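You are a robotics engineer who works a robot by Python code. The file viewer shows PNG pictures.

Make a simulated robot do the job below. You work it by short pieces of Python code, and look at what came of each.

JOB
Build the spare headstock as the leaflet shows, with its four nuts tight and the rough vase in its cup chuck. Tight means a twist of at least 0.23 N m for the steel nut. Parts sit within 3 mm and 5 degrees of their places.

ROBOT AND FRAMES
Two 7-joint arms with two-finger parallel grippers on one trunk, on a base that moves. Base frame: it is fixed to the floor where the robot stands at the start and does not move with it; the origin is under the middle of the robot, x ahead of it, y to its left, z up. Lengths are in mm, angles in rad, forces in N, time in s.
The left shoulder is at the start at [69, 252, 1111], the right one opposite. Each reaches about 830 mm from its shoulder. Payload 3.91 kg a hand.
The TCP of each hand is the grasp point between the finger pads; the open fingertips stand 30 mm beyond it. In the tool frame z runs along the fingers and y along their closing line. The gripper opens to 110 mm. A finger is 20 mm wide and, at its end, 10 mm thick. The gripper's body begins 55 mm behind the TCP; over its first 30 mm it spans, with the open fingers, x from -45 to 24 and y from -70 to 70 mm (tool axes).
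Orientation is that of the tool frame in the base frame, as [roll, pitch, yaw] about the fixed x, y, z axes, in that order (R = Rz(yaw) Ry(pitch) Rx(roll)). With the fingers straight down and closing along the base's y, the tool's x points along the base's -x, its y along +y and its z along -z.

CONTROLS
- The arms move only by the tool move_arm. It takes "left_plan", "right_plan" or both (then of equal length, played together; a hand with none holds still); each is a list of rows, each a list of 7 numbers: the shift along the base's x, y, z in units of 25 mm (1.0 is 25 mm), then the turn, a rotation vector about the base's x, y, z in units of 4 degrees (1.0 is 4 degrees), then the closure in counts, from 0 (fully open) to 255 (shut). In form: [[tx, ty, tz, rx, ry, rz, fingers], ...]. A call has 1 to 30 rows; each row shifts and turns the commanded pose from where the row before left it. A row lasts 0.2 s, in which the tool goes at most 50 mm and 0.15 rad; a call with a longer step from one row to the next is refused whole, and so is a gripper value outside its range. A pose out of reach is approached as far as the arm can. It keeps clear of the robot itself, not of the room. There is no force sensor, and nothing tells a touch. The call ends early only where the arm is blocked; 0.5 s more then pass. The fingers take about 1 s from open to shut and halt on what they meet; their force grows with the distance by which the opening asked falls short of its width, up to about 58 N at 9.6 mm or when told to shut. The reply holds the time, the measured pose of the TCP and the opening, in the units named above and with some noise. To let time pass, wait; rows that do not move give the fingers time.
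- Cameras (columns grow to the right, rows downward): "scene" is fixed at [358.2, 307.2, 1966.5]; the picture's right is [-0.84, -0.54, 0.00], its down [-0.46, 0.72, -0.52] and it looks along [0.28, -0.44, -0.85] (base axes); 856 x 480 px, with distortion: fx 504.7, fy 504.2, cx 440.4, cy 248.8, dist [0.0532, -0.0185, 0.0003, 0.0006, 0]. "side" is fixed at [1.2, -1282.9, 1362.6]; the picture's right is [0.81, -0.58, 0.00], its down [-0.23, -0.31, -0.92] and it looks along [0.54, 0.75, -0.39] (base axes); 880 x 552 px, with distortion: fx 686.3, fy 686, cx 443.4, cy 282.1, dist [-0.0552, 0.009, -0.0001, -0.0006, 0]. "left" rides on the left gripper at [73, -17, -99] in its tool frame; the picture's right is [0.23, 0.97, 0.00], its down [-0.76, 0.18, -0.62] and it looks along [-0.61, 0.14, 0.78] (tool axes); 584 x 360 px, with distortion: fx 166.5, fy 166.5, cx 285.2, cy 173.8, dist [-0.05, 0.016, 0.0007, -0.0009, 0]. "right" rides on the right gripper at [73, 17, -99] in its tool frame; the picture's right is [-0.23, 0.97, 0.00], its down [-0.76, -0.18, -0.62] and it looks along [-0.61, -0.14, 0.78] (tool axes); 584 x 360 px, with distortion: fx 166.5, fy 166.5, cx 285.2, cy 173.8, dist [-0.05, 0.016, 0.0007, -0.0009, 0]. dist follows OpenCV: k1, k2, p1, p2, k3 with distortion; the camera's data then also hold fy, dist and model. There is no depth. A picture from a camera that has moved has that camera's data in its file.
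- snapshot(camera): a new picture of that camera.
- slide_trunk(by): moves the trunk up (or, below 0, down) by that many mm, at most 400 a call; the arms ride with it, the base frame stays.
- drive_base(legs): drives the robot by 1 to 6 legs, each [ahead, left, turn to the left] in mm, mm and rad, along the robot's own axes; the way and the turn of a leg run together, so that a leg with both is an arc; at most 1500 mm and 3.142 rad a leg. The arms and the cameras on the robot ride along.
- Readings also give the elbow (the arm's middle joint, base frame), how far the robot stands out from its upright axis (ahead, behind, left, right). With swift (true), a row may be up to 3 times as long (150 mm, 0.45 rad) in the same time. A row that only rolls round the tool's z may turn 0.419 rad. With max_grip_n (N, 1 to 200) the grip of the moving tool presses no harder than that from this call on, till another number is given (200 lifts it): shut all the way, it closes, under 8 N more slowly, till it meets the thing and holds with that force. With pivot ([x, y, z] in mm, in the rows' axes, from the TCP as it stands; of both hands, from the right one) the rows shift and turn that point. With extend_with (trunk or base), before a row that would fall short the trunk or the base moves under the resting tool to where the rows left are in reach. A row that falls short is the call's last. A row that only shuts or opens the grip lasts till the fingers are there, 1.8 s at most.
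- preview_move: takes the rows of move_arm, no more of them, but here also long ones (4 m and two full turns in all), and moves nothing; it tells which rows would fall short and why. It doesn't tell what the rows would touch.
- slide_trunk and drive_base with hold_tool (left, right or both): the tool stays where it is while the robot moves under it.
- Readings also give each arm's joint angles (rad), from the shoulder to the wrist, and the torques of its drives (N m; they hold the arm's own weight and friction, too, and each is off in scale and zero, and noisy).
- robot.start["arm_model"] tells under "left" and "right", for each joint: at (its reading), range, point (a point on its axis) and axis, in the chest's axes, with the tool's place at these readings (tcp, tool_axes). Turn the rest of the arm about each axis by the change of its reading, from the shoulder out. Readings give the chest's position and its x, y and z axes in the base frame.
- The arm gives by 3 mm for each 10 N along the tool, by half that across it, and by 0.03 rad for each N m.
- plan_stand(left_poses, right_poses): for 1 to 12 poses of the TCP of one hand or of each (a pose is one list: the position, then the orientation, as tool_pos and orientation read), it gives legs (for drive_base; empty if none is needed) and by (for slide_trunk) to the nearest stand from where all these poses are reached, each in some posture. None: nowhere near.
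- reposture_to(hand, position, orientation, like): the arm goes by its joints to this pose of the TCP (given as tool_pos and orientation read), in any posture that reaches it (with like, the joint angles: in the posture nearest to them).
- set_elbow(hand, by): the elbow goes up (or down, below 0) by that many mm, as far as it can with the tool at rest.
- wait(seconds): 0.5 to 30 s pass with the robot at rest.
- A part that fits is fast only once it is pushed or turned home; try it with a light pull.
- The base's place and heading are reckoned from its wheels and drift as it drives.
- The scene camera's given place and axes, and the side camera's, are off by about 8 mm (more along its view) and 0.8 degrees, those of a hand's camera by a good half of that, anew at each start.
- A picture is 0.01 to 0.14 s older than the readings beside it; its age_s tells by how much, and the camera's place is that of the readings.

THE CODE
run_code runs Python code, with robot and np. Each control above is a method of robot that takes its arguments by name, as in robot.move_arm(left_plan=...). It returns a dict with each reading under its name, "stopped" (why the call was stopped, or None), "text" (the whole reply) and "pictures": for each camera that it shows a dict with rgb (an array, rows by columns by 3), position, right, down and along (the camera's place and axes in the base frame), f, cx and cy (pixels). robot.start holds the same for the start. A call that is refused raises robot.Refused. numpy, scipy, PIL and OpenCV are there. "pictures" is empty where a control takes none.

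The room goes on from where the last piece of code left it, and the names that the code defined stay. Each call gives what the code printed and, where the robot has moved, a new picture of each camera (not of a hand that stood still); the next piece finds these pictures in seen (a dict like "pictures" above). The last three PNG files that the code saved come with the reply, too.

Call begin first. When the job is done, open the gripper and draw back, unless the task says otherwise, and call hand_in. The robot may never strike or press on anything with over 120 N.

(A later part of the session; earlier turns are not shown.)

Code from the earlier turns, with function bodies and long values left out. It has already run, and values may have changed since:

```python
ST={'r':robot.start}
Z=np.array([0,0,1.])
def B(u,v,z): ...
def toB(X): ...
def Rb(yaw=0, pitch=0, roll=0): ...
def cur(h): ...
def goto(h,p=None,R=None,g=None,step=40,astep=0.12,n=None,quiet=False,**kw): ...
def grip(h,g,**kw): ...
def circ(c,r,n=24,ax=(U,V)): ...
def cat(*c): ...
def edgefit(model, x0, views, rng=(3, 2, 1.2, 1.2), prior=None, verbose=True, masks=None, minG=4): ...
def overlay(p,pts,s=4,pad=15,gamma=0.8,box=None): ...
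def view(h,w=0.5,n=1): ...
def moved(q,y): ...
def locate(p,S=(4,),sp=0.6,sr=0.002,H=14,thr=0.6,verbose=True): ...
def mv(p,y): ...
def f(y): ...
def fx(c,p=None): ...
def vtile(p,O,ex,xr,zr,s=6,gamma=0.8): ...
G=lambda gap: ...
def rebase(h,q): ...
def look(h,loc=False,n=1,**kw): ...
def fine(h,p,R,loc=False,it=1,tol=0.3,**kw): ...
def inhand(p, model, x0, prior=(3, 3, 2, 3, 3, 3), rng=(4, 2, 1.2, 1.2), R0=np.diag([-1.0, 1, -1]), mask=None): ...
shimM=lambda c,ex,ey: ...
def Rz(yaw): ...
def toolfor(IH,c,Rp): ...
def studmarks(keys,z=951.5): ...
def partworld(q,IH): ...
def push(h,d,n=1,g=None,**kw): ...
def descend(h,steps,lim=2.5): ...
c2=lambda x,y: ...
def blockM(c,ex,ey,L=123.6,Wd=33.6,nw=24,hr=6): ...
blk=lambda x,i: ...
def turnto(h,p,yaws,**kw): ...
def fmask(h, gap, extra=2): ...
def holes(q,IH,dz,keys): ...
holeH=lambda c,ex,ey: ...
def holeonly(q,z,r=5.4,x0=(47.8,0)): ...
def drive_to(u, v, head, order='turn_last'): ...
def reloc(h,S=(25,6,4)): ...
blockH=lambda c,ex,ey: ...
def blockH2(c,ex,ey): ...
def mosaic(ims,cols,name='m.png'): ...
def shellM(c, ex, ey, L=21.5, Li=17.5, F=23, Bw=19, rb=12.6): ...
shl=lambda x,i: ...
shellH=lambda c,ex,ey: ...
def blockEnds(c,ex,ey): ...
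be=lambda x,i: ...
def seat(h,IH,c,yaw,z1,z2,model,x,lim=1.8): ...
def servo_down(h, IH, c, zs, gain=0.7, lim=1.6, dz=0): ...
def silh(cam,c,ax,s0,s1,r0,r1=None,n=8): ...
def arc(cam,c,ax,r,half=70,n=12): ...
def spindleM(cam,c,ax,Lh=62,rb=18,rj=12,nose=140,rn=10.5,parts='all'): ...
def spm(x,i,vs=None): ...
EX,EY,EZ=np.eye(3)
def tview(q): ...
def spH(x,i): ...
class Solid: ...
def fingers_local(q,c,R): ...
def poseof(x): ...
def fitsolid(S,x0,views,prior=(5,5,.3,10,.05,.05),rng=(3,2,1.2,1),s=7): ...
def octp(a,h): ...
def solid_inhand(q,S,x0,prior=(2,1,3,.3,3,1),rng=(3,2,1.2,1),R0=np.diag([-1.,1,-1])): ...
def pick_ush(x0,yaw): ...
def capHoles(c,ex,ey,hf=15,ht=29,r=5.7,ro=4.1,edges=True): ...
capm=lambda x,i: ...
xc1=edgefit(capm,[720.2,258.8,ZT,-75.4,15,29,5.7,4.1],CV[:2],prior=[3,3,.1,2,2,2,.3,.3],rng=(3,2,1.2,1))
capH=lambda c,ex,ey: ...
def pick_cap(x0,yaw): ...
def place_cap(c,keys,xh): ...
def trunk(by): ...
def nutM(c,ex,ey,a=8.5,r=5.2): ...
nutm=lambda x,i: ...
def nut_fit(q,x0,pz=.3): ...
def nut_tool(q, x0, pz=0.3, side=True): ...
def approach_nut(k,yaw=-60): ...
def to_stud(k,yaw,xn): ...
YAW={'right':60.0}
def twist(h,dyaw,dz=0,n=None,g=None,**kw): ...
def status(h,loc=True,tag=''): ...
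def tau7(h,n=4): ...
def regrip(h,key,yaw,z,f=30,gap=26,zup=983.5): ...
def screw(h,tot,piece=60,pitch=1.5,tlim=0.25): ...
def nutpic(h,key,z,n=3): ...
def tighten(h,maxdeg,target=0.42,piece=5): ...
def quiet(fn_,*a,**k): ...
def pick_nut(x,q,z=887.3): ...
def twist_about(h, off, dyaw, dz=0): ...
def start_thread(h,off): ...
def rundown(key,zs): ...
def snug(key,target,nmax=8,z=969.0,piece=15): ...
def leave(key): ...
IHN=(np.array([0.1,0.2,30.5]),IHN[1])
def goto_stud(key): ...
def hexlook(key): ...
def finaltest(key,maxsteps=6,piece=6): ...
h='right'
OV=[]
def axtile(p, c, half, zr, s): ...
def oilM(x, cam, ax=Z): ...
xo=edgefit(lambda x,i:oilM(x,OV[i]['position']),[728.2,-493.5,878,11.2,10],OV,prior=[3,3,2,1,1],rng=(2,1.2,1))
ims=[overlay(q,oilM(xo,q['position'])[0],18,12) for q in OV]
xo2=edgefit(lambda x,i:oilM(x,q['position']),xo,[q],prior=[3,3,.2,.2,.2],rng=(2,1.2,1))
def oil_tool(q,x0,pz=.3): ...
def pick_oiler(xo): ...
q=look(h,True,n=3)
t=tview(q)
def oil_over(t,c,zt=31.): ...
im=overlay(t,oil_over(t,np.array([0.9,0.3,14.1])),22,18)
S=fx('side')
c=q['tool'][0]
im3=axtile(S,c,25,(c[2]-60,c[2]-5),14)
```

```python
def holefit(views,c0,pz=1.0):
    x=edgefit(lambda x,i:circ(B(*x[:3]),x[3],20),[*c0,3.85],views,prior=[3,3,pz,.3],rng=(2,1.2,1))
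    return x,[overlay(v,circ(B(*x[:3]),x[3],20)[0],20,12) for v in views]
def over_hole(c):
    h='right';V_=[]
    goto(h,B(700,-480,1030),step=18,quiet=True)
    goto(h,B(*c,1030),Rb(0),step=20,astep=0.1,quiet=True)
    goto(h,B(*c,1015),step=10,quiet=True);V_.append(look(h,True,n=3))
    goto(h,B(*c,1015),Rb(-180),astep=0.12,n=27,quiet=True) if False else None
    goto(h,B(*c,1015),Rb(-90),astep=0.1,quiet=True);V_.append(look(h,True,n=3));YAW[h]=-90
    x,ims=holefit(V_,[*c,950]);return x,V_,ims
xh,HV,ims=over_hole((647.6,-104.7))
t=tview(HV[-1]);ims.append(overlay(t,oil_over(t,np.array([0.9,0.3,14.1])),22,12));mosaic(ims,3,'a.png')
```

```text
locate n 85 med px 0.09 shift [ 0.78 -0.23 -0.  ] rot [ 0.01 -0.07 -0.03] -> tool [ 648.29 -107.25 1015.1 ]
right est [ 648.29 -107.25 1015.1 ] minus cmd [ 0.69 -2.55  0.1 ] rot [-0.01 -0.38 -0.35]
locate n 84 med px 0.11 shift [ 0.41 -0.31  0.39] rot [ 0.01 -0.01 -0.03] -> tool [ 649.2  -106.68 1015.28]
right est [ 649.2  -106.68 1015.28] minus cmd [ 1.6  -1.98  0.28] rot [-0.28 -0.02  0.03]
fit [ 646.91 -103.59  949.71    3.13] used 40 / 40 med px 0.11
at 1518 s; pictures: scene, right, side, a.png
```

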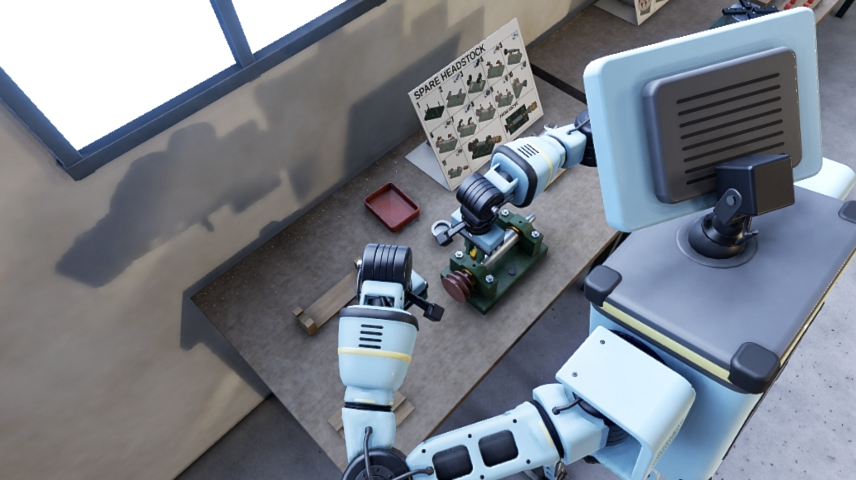

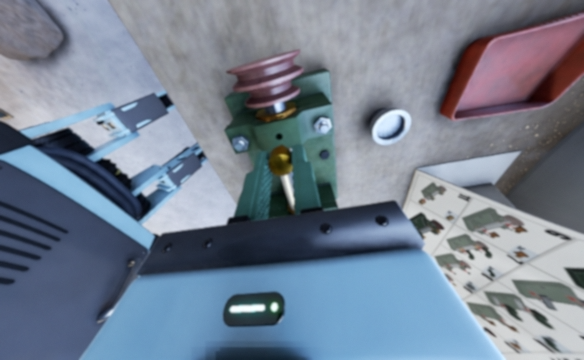

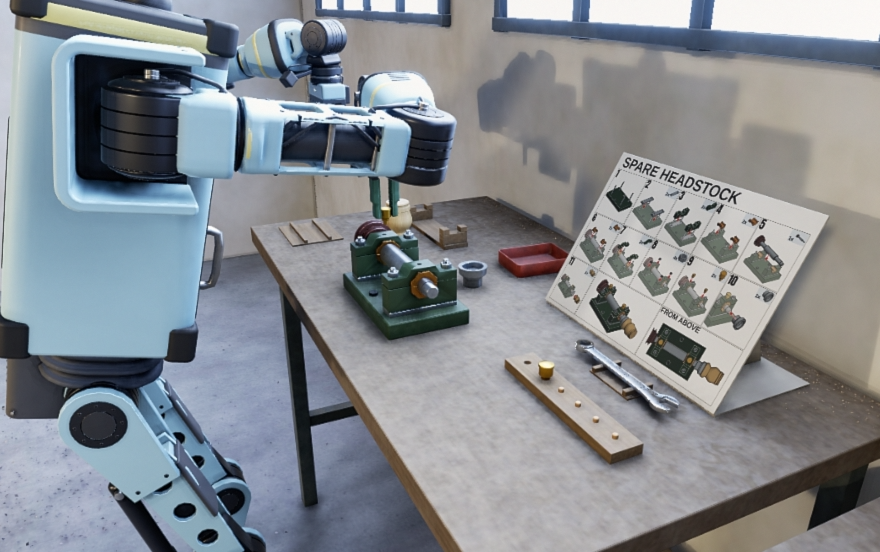

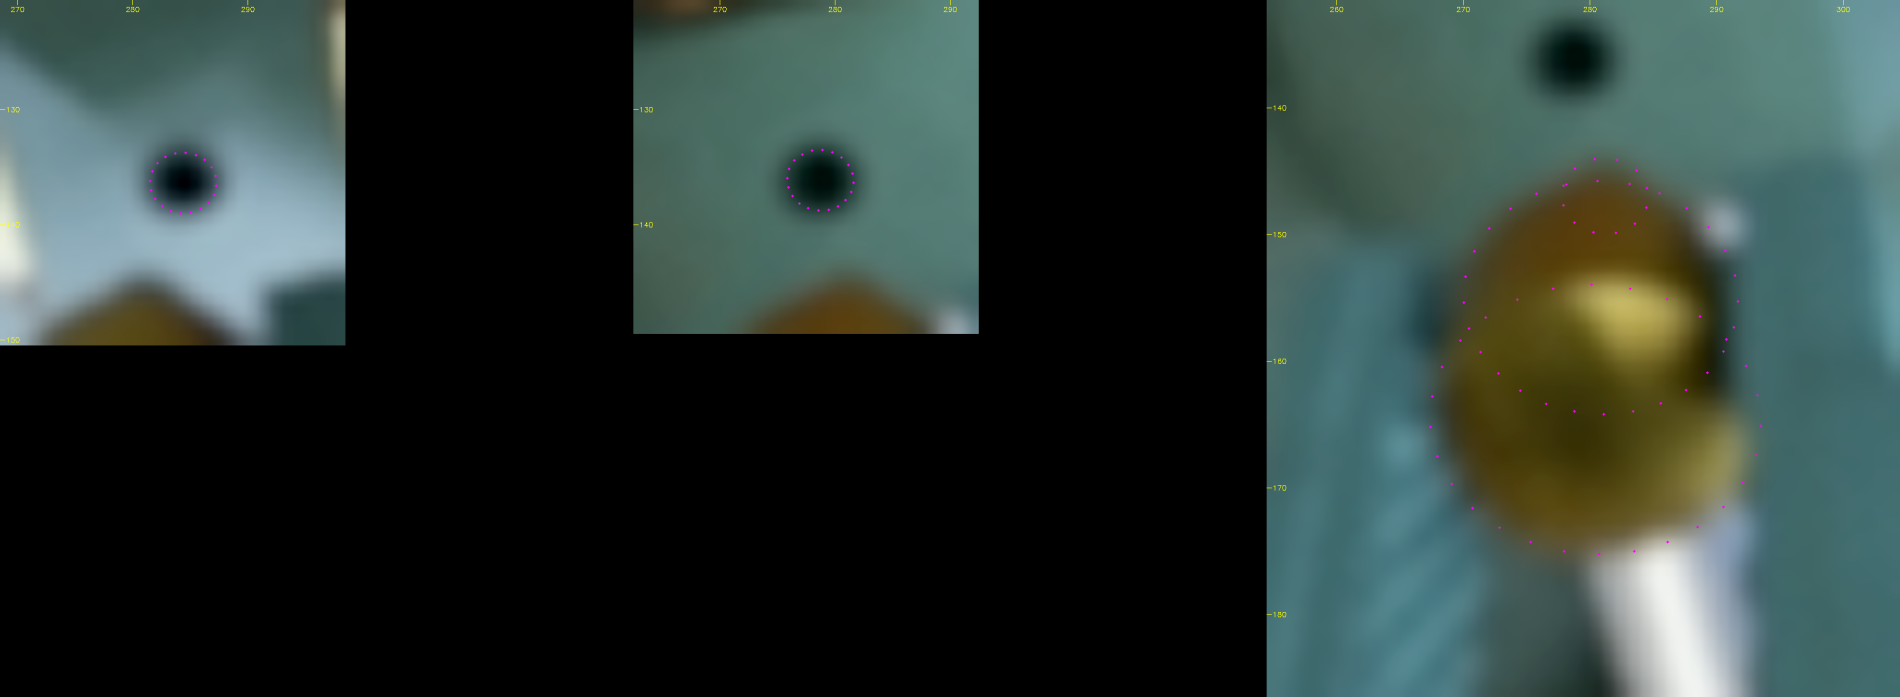

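```python
IHO=(np.array([0.7,0.3,44.5]),IHN[1])
rebase(h,HV[-1]);goto(h,cur(h)[0],Rb(-90),quiet=True)
ok,q=servo_down(h,IHO,np.array([647.0,-103.7]),[960,955,952.5,951.5,949,947,945,943.5,942.3],lim=1.2)
status(h)
t=tview(q);ims=[overlay(t,oil_over(t,np.array([0.9,0.3,14.1])),22,12)]
S=fx('side');ims.append(axtile(S,B(647,-103.7,960),30,(930,990),10));mosaic(ims,2,'a.png')
```

```text
part [ 649.54 -106.2   970.79] err [ 2.54 -2.5 ] lag 0.0
part [ 647.56 -103.85  959.33] err [ 0.56 -0.15] lag -0.7
part [ 647.43 -104.08  955.18] err [ 0.43 -0.38] lag -0.5
part [ 647.31 -104.02  952.6 ] err [ 0.31 -0.32] lag -0.4
part [ 646.68 -103.32  951.48] err [-0.32  0.38] lag -0.4
part [ 647.26 -104.11  949.26] err [ 0.26 -0.41] lag -0.1
part [ 646.74 -103.53  947.12] err [-0.26  0.17] lag -0.0
part [ 647.03 -103.73  945.04] err [ 0.03 -0.03] lag 0.0
part [ 646.92 -103.81  943.33] err [-0.08 -0.11] lag -0.2
part [ 647.06 -103.45  942.57] err [0.06 0.25] lag 0.1
 yaw -90 tool [ 646.74 -104.28  987.02] lag [0.01 0.14 0.07] rot [ 0.12 -0.03  0.1 ] gap 21.3 tau567 [-0.04, 0.15, -0.02] q7 -0.101
at 1532 s; pictures: scene, right, side, a.png
```

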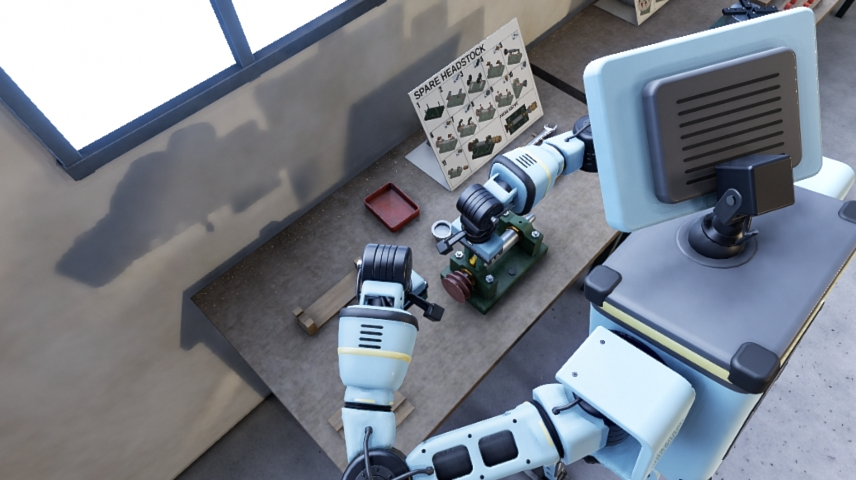

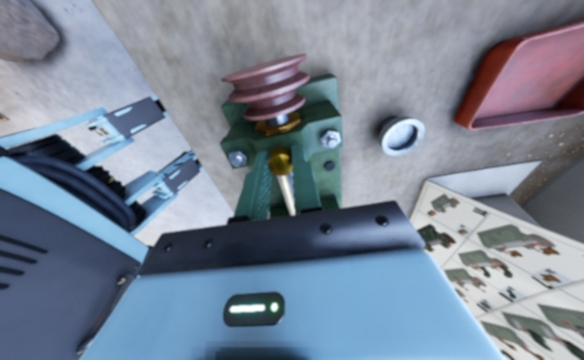

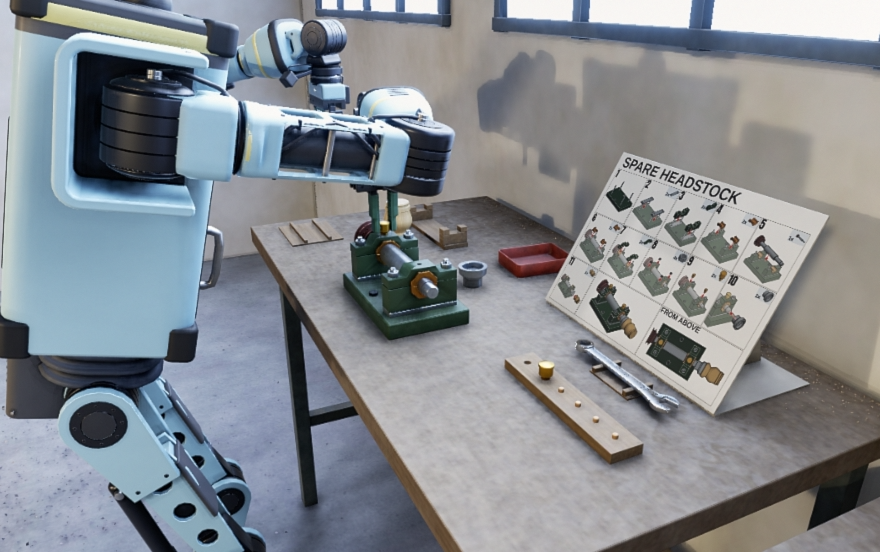

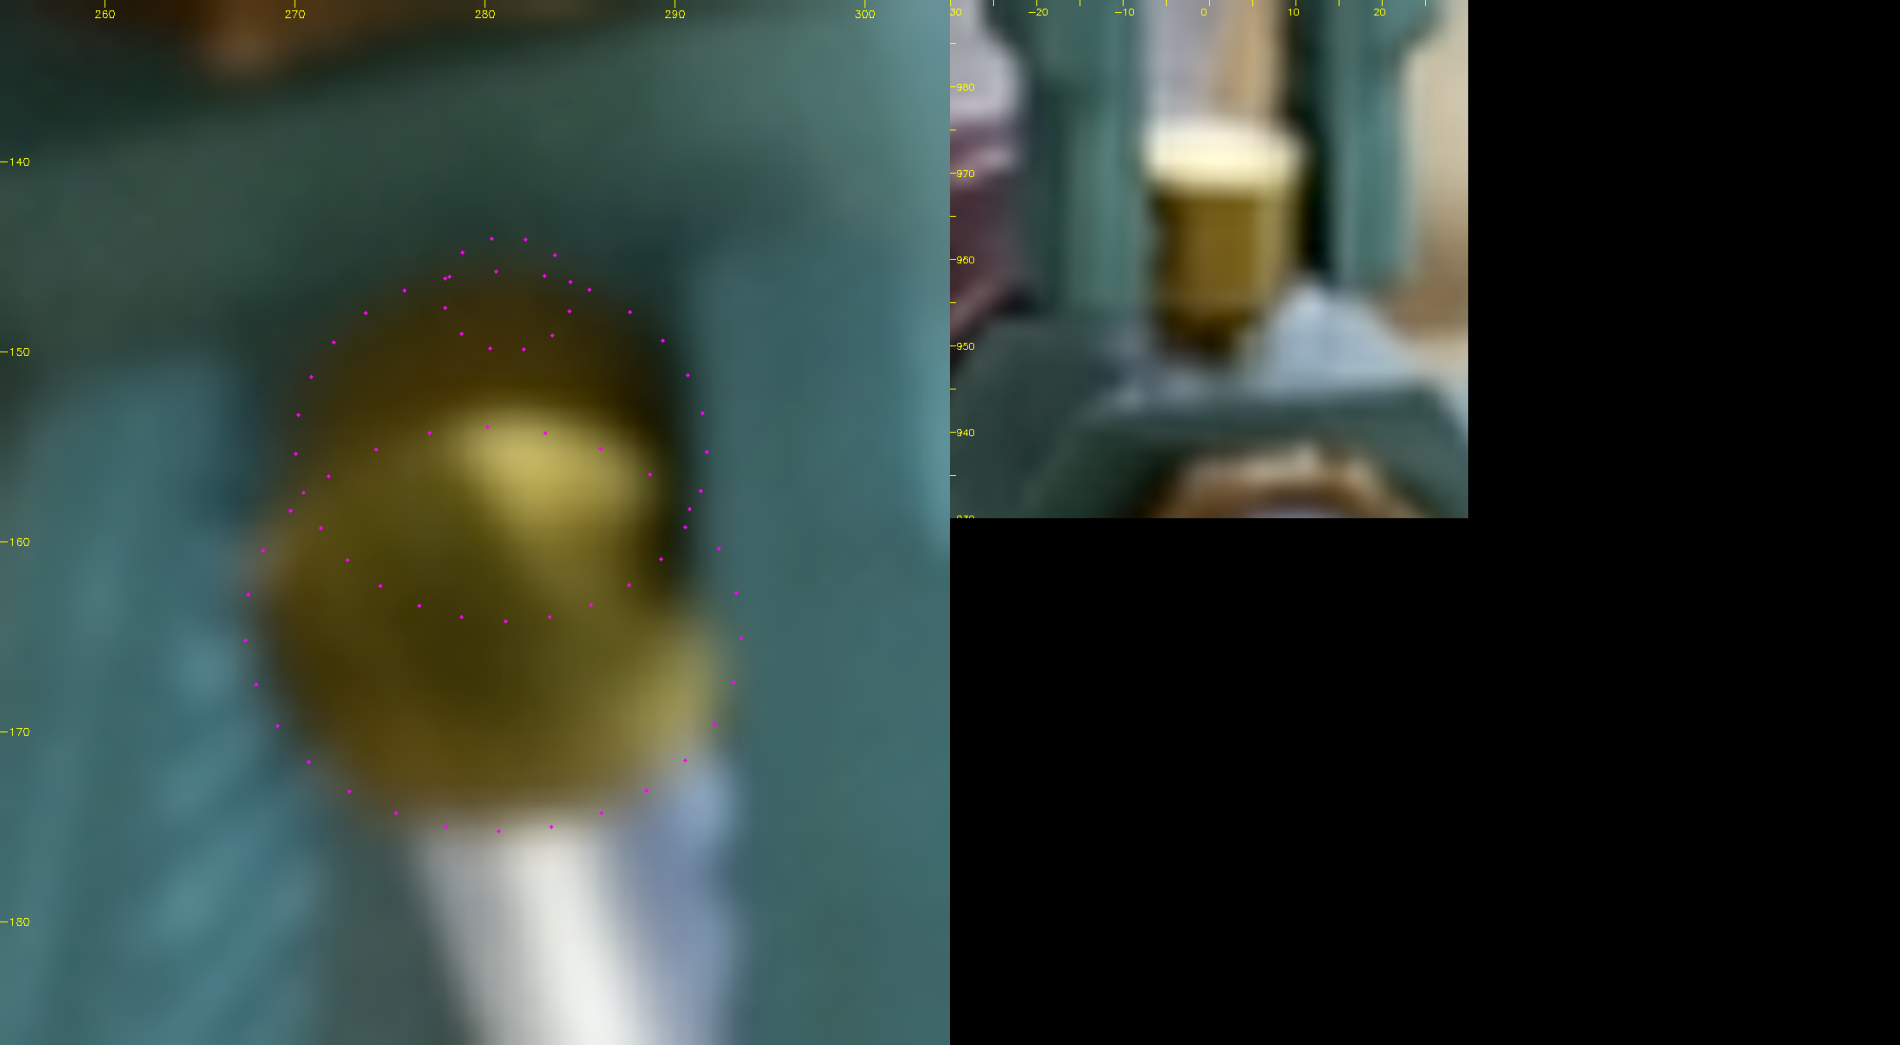

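```python
def stat2(h,tag=''):
    q=locate(view(h,n=2),verbose=False);t=q['tool'][0];x,im=quiet(oil_tool,q,[0.9,0.3,14.1],pz=2) if False else (None,None)
    print(tag,'tool',toB(t),'lag',toB(t-cur(h)[0]),'tau',ST['r'][h+'_joint torques']);return q
stat2(h,'0')
for s in (1.5,1.5,1.5):
    goto(h,cur(h)[0]-Z*s,quiet=True);q=stat2(h,'down')
t=tview(q);ims=[overlay(t,oil_over(t,np.array([0.9,0.3,14.1])),22,12)]
for s in (4.5,1.5,1.5):
    goto(h,cur(h)[0]+Z*s,quiet=True);q=stat2(h,'up')
t=tview(q);ims.append(overlay(t,oil_over(t,np.array([0.9,0.3,14.1])),22,12))
S=fx('side');ims.append(axtile(S,B(647,-103.7,960),30,(930,990),10));mosaic(ims,3,'a.png')
```

```text
0 tool [ 646.68 -104.27  987.02] lag [-0.05  0.15  0.07] tau [18.21, -1.7, 6.82, 2.42, -0.03, 0.11, -0.02]
down tool [ 646.64 -104.28  987.05] lag [-0.09  0.15  1.61] tau [16.37, -1.75, 5.47, 2.21, -0.03, 0.01, 0.0]
down tool [ 646.64 -104.21  987.  ] lag [-0.09  0.22  3.05] tau [15.59, -2.12, 4.93, 2.01, -0.13, -0.08, -0.03]
down tool [ 646.56 -104.27  986.96] lag [-0.17  0.16  4.52] tau [14.06, -1.27, 3.77, 2.06, -0.1, -0.22, -0.07]
up tool [ 646.64 -104.15  987.06] lag [-0.09  0.27  0.11] tau [18.08, -1.96, 7.49, 2.4, -0.14, 0.12, -0.05]
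up tool [ 646.66 -104.11  987.07] lag [-0.07  0.32 -1.38] tau [19.14, -2.24, 8.49, 2.47, -0.16, 0.08, -0.07]
up tool [ 646.67 -104.11  990.62] lag [-0.06  0.32  0.67] tau [17.78, -2.18, 6.93, 2.17, -0.1, 0.03, -0.09]
at 1547 s; pictures: scene, side, a.png
```

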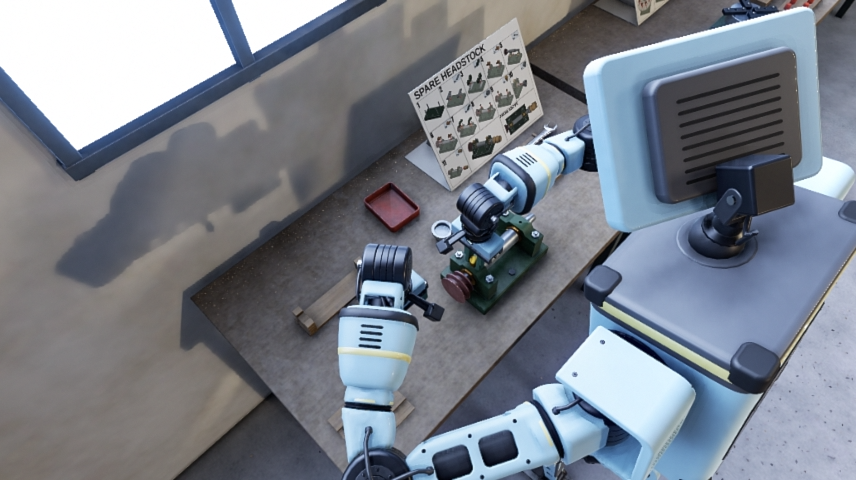

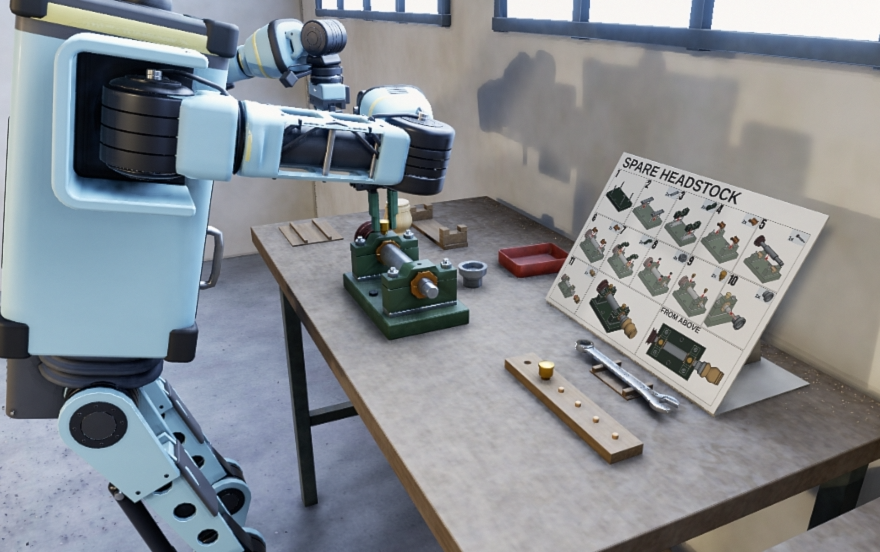

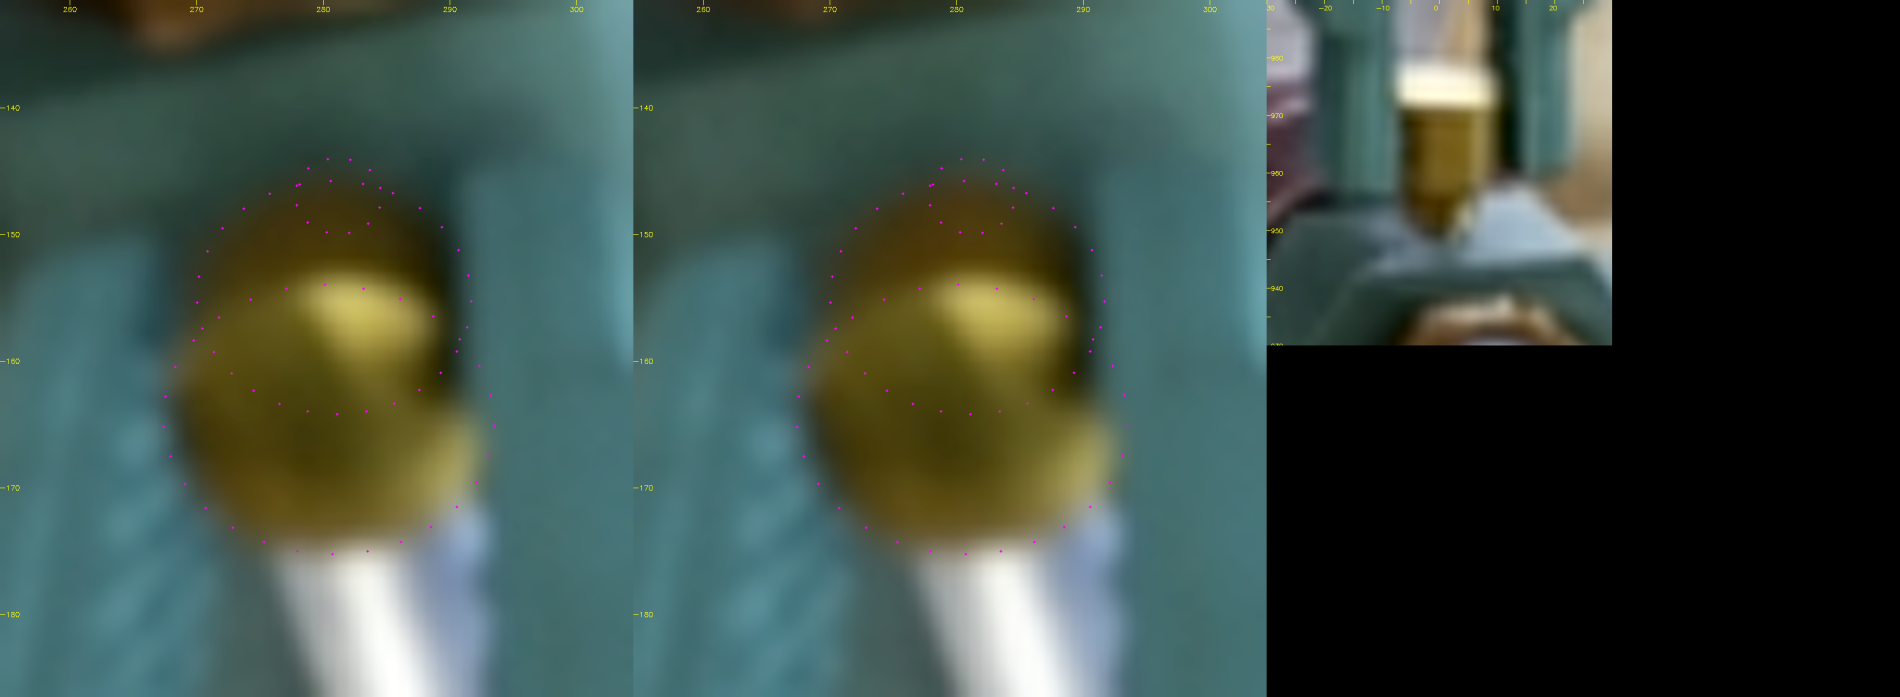

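```python
def press_home(h,z_seat,extra=4.5):
    p=cur(h)[0].copy()
    for z in (z_seat+1,z_seat-1.5,z_seat-extra):
        p[2]=z;goto(h,p.copy(),quiet=True);q=stat2(h,'down')
    zs=q['tool'][0][2]
    p[2]=zs;goto(h,p.copy(),quiet=True);q=stat2(h,'neutral')
    p[2]=zs+1.2;goto(h,p.copy(),quiet=True);q=stat2(h,'pull')
    held=q['tool'][0][2]-zs
    p[2]=zs-3;goto(h,p.copy(),quiet=True);q=stat2(h,'press')
    p[2]=zs-0.5;goto(h,p.copy(),quiet=True);q=stat2(h,'neutral')
    print('rise under pull',held);return q
q=press_home(h,987.0)
grip(h,G(40))
goto(h,cur(h)[0]+Z*32,step=10,quiet=True);q=look(h,True,n=2)
xo=edgefit(lambda x,i:oilM(x,q['position']),[647,-103.7,972.8,11.1,10],[q],prior=[3,3,.3,.2,.2],rng=(2,1.2,1))
S=fx('side');mosaic([overlay(q,oilM(xo,q['position'])[0],22,12),axtile(S,B(647,-103.7,960),30,(930,990),10)],2,'a.png')
```

```text
down tool [ 646.63 -104.11  987.74] lag [-0.1   0.32 -0.26] tau [18.02, -1.79, 6.96, 2.26, 0.01, 0.09, -0.03]
down tool [ 646.6  -104.33  986.88] lag [-0.13  0.1   1.38] tau [16.94, -2.06, 5.88, 2.3, -0.07, 0.02, -0.01]
down tool [ 646.51 -104.32  986.83] lag [-0.22  0.11  4.33] tau [14.56, -1.57, 3.89, 2.21, 0.25, 0.24, -0.03]
neutral tool [ 646.26 -104.47  986.87] lag [-0.48 -0.05  0.04] tau [16.48, -1.69, 5.71, 2.39, 0.28, 0.47, -0.06]
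pull tool [ 646.28 -104.41  987.87] lag [-0.45  0.02 -0.16] tau [18.32, -2.4, 6.94, 2.01, -0.02, 0.11, -0.05]
press tool [ 646.21 -104.51  986.7 ] lag [-0.53 -0.08  2.87] tau [15.85, -1.94, 4.9, 2.18, -0.07, -0.12, -0.02]
neutral tool [ 646.19 -104.5   986.76] lag [-0.54 -0.07  0.43] tau [16.7, -1.55, 6.11, 2.29, -0.04, 0.02, -0.07]
rise under pull 1.0389680890297086
right gap 40.4
locate n 83 med px 0.10 shift [0.13 0.2  0.44] rot [ 0.05  0.03 -0.02] -> tool [ 646.43 -104.72 1018.1 ]
right est [ 646.43 -104.72 1018.1 ] minus cmd [-0.3  -0.29 -0.23] rot [ 0.15 -0.18  0.08]
fit [ 646.99 -103.1   972.83   11.25   10.05] used 36 / 36 med px 0.14
at 1561 s; pictures: scene, right, side, a.png
```

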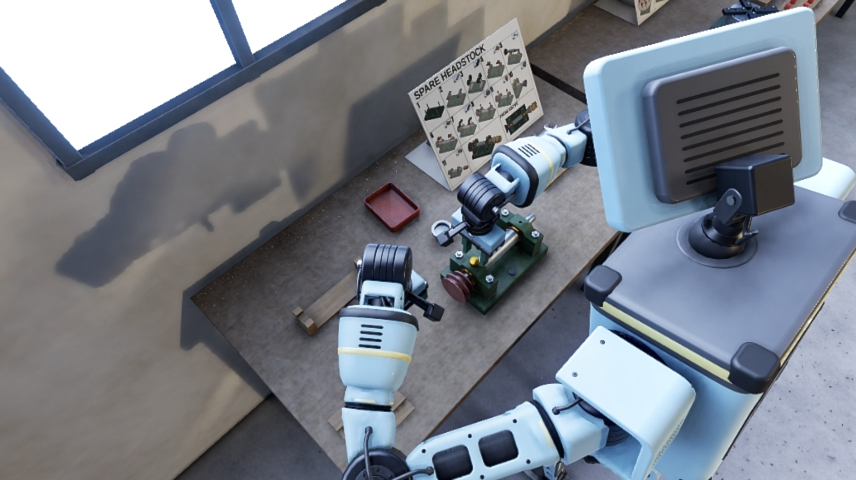

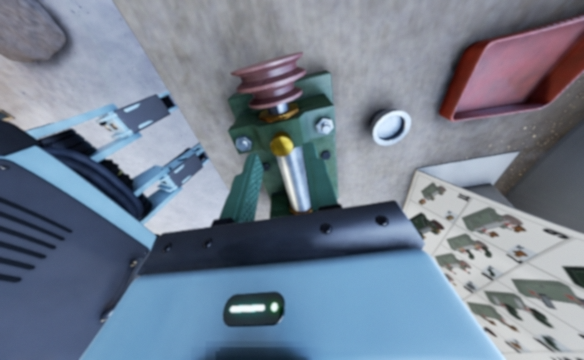

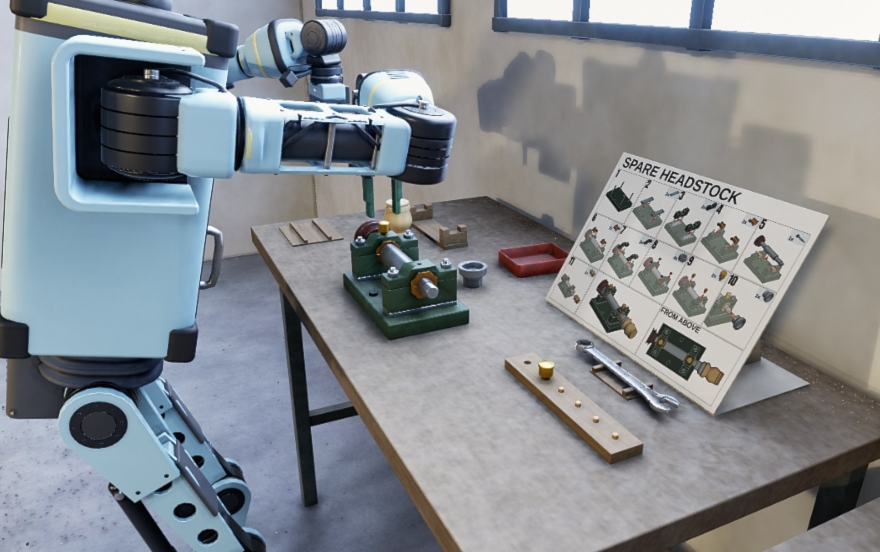

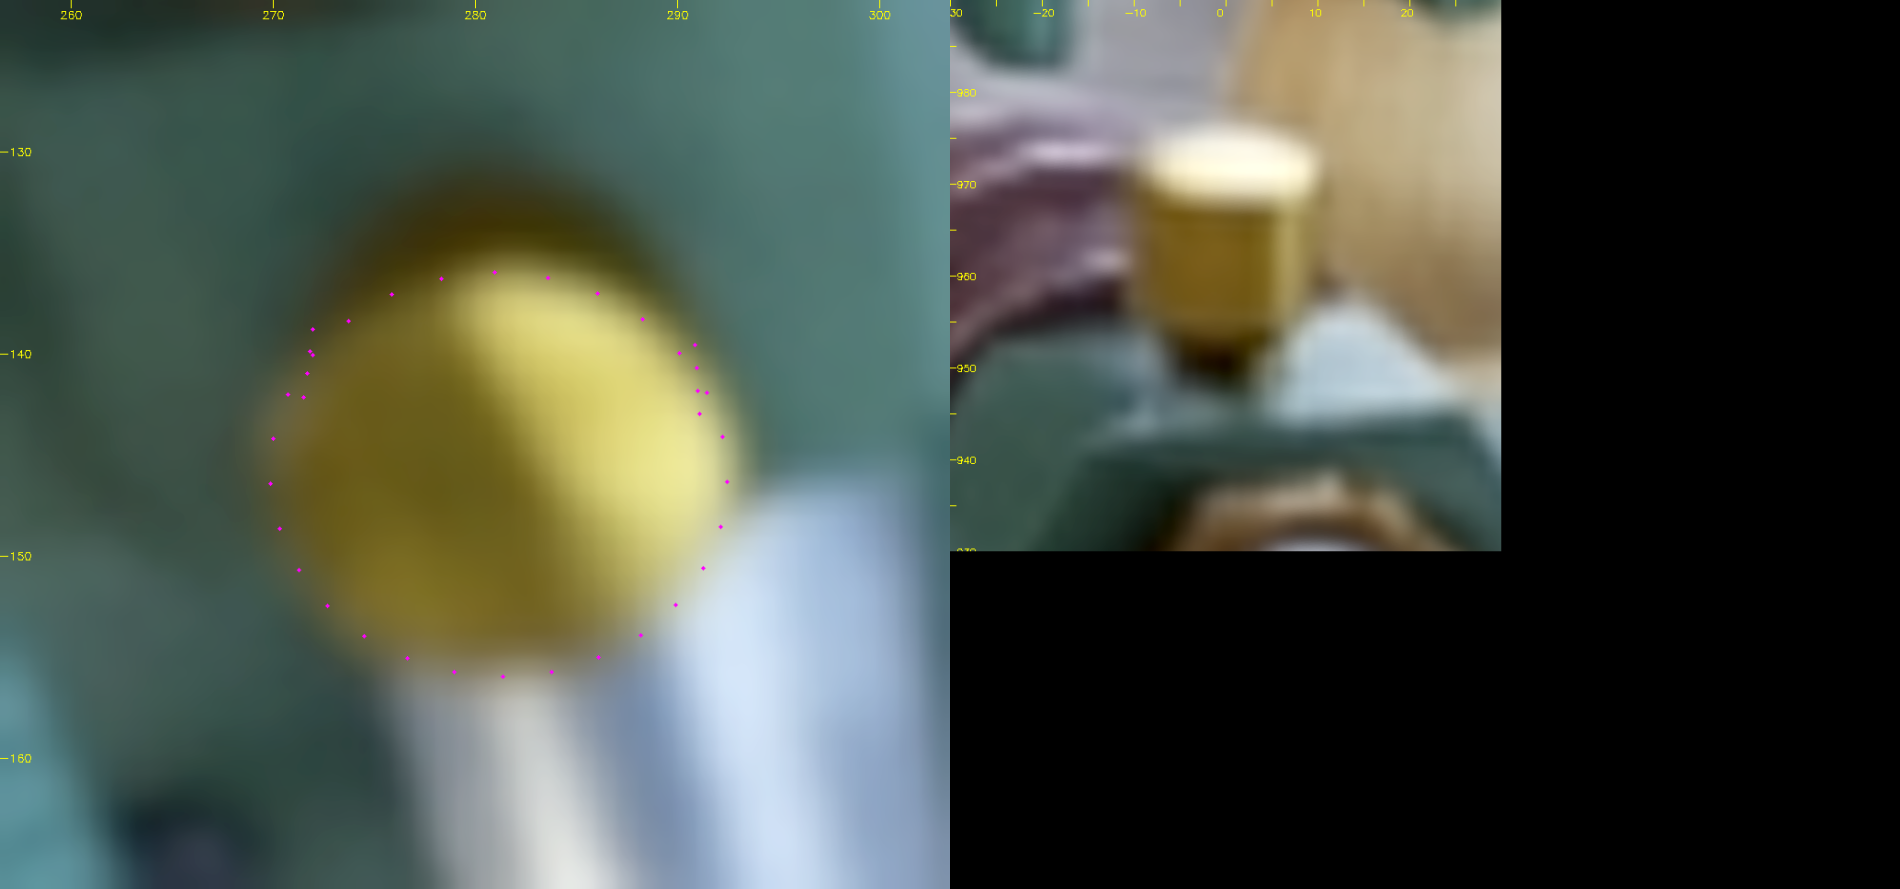

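```python
goto(h,cur(h)[0]+Z*15,quiet=True)
goto(h,B(700,-480,1030),step=35,quiet=True)
goto(h,B(728,-543.3,940),quiet=True,step=30)
q=fine(h,B(728,-543.3,918),Rb(-90),loc=True)
xo2=edgefit(lambda x,i:oilM(x,q['position']),[728,-543.3,878.9,11.1,10],[q],prior=[3,3,.2,.2,.2],rng=(2,1.2,1))
assert abs(xo2[0]-728)<2 and abs(xo2[1]+543.3)<2
xl=pick_oiler(xo2)
```

```text
locate n 44 med px 0.15 shift [-0.18  0.74  0.34] rot [ 0.06  0.04 -0.11] -> tool [ 727.49 -541.99  917.68]
right est [ 727.49 -541.99  917.68] minus cmd [-0.51  1.31 -0.32] rot [ 0.11 -0.14  0.05]
locate n 44 med px 0.20 shift [-0.23  1.37  0.2 ] rot [ 0.06  0.03 -0.14] -> tool [ 728.05 -542.96  917.81]
right est [ 728.05 -542.96  917.81] minus cmd [ 0.05  0.34 -0.19] rot [ 0.23 -0.17 -0.01]
fit [ 727.91 -542.8   878.89   11.06    9.9 ] used 34 / 36 med px 0.23
locate n 33 med px 0.14 shift [0.09 1.26 0.26] rot [ 0.07  0.01 -0.13] -> tool [ 727.57 -543.2   893.65]
right est [ 727.57 -543.2   893.65] minus cmd [-0.34 -0.4   0.65] rot [ 0.2  -0.16  0.04]
locate n 29 med px 0.16 shift [-0.64  1.71  0.8 ] rot [ 0.11  0.04 -0.09] -> tool [ 728.45 -542.29  892.61]
right est [ 728.45 -542.29  892.61] minus cmd [ 0.54  0.51 -0.39] rot [-0.18  0.21  0.04]
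lid in tool [-0.46 -0.49 13.72]
fit [-0.26 -0.23 13.62] used 27 / 28 med px 0.21
right gap 21.2
locate n 29 med px 0.15 shift [-0.52  1.68  0.88] rot [ 0.12  0.04 -0.08] -> tool [ 728.42 -542.35  892.79]
right est [ 728.42 -542.35  892.79] minus cmd [ 0.51  0.45 -0.21] rot [-0.17  0.23  0.05]
fit [-0.25  0.72 13.57] used 11 / 28 med px 0.14
 at [ 728.32 -546.34  896.1 ] lag [ 0.4  -3.54  0.1 ] rot [-0.23  0.15  0.17] gap 21.2 tau [16.63, 3.26, 6.75, 2.24, 0.05, 0.19, -0.1]
 at [ 729.63 -544.67  899.1 ] lag [ 1.72 -1.87 -0.9 ] rot [-0.23  0.15  0.17] gap 21.2 tau [16.86, 3.88, 7.04, 2.41, 0.04, 0.16, -0.07]
 at [ 729.65 -543.65  904.4 ] lag [ 1.74 -0.85 -0.6 ] rot [-0.23  0.21  0.11] gap 21.2 tau [16.8, 3.45, 7.03, 2.4, 0.01, 0.16, -0.05]
 at [ 728.32 -543.59  912.  ] lag [ 0.41 -0.79 -1.  ] rot [-0.23  0.21  0.11] gap 21.2 tau [16.7, 3.43, 6.92, 2.18, 0.01, 0.12, -0.02]
locate n 51 med px 0.13 shift [-0.05  1.29  0.73] rot [ 0.14  0.04 -0.09] -> tool [ 728.04 -542.4   942.11]
right est [ 728.04 -542.4   942.11] minus cmd [ 0.13  0.4  -0.89] rot [-0.16  0.24  0.03]
fit [-0.3   1.06 13.57] used 11 / 28 med px 0.04
at 1576 s; pictures: scene, right, side, a.png
```

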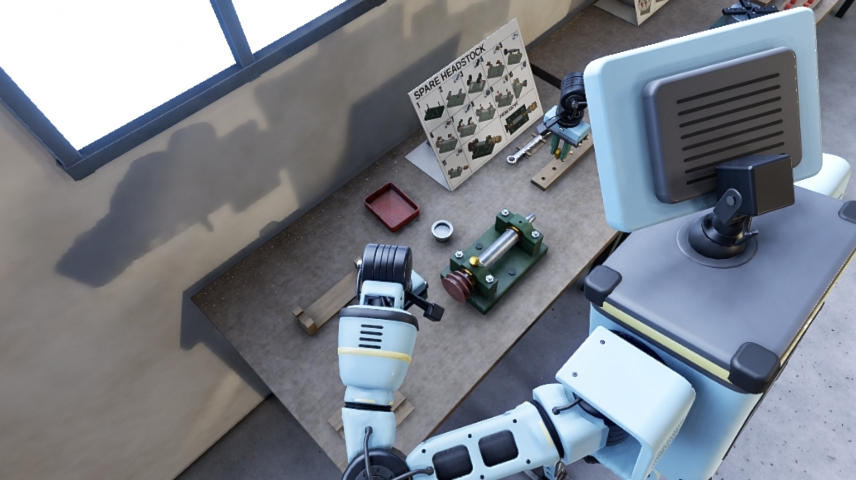

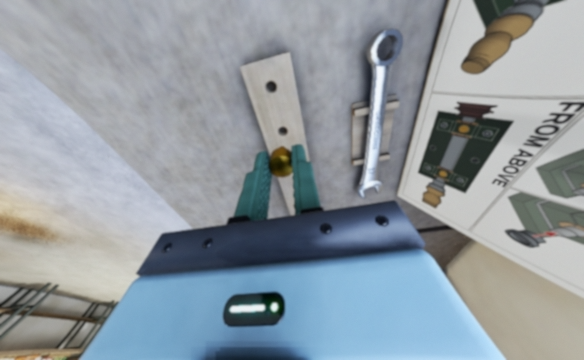

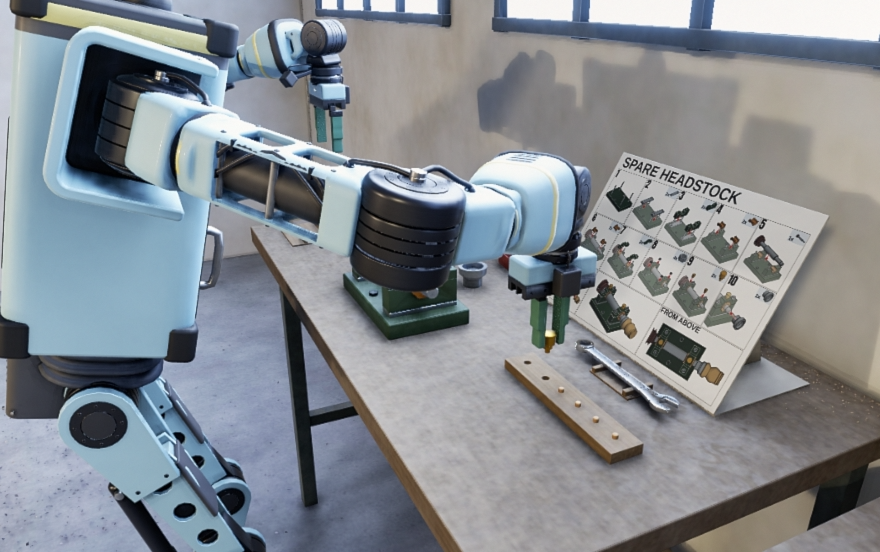

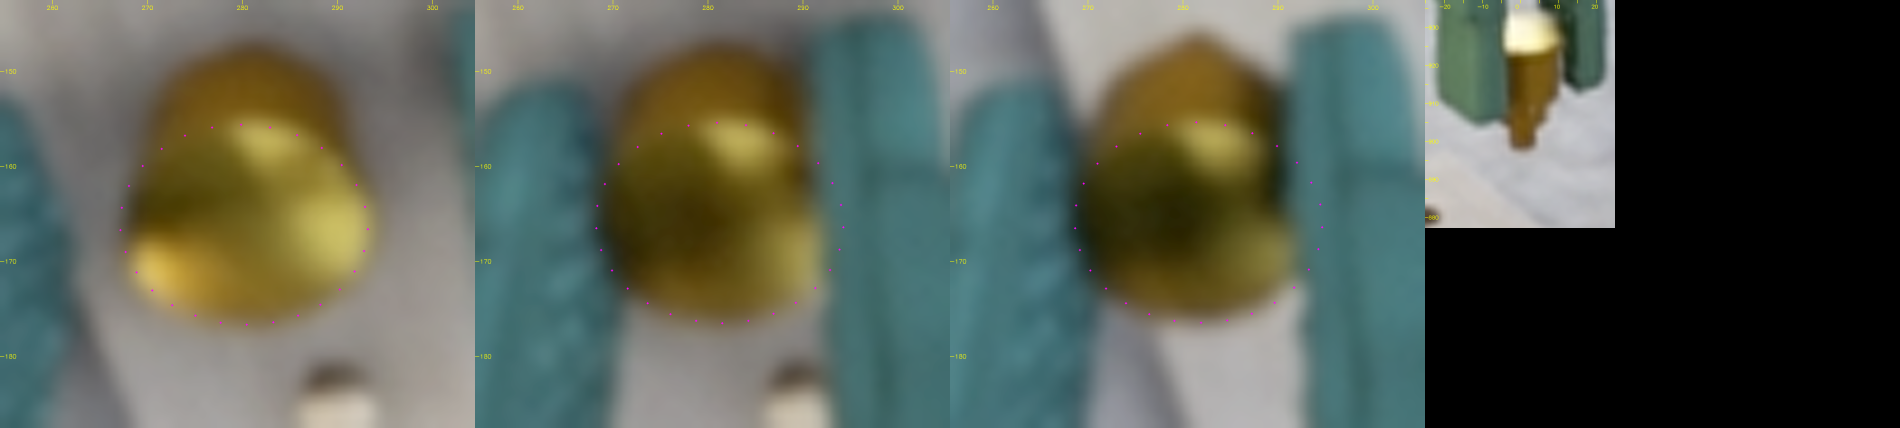

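```python
xh,HV,ims=over_hole((647.7,-274.1))
t=tview(HV[-1]);ims.append(overlay(t,oil_over(t,np.array([-0.3,0.3,13.6])),22,12));mosaic(ims,3,'a.png')
```

```text
locate n 106 med px 0.08 shift [-0.18 -0.57  0.55] rot [-0.08  0.07 -0.08] -> tool [ 648.94 -276.04 1014.42]
right est [ 648.94 -276.04 1014.42] minus cmd [ 1.24 -1.94 -0.58] rot [ 0.02 -0.3  -0.22]
locate n 78 med px 0.07 shift [ 0.57  0.52 -0.58] rot [ 0.08 -0.    0.  ] -> tool [ 648.73 -274.77 1013.87]
right est [ 648.73 -274.77 1013.87] minus cmd [ 1.03 -0.67 -1.13] rot [-0.21  0.06  0.06]
fit [ 647.38 -272.81  950.44    3.13] used 40 / 40 med px 0.11
at 1587 s; pictures: scene, right, side, a.png
```

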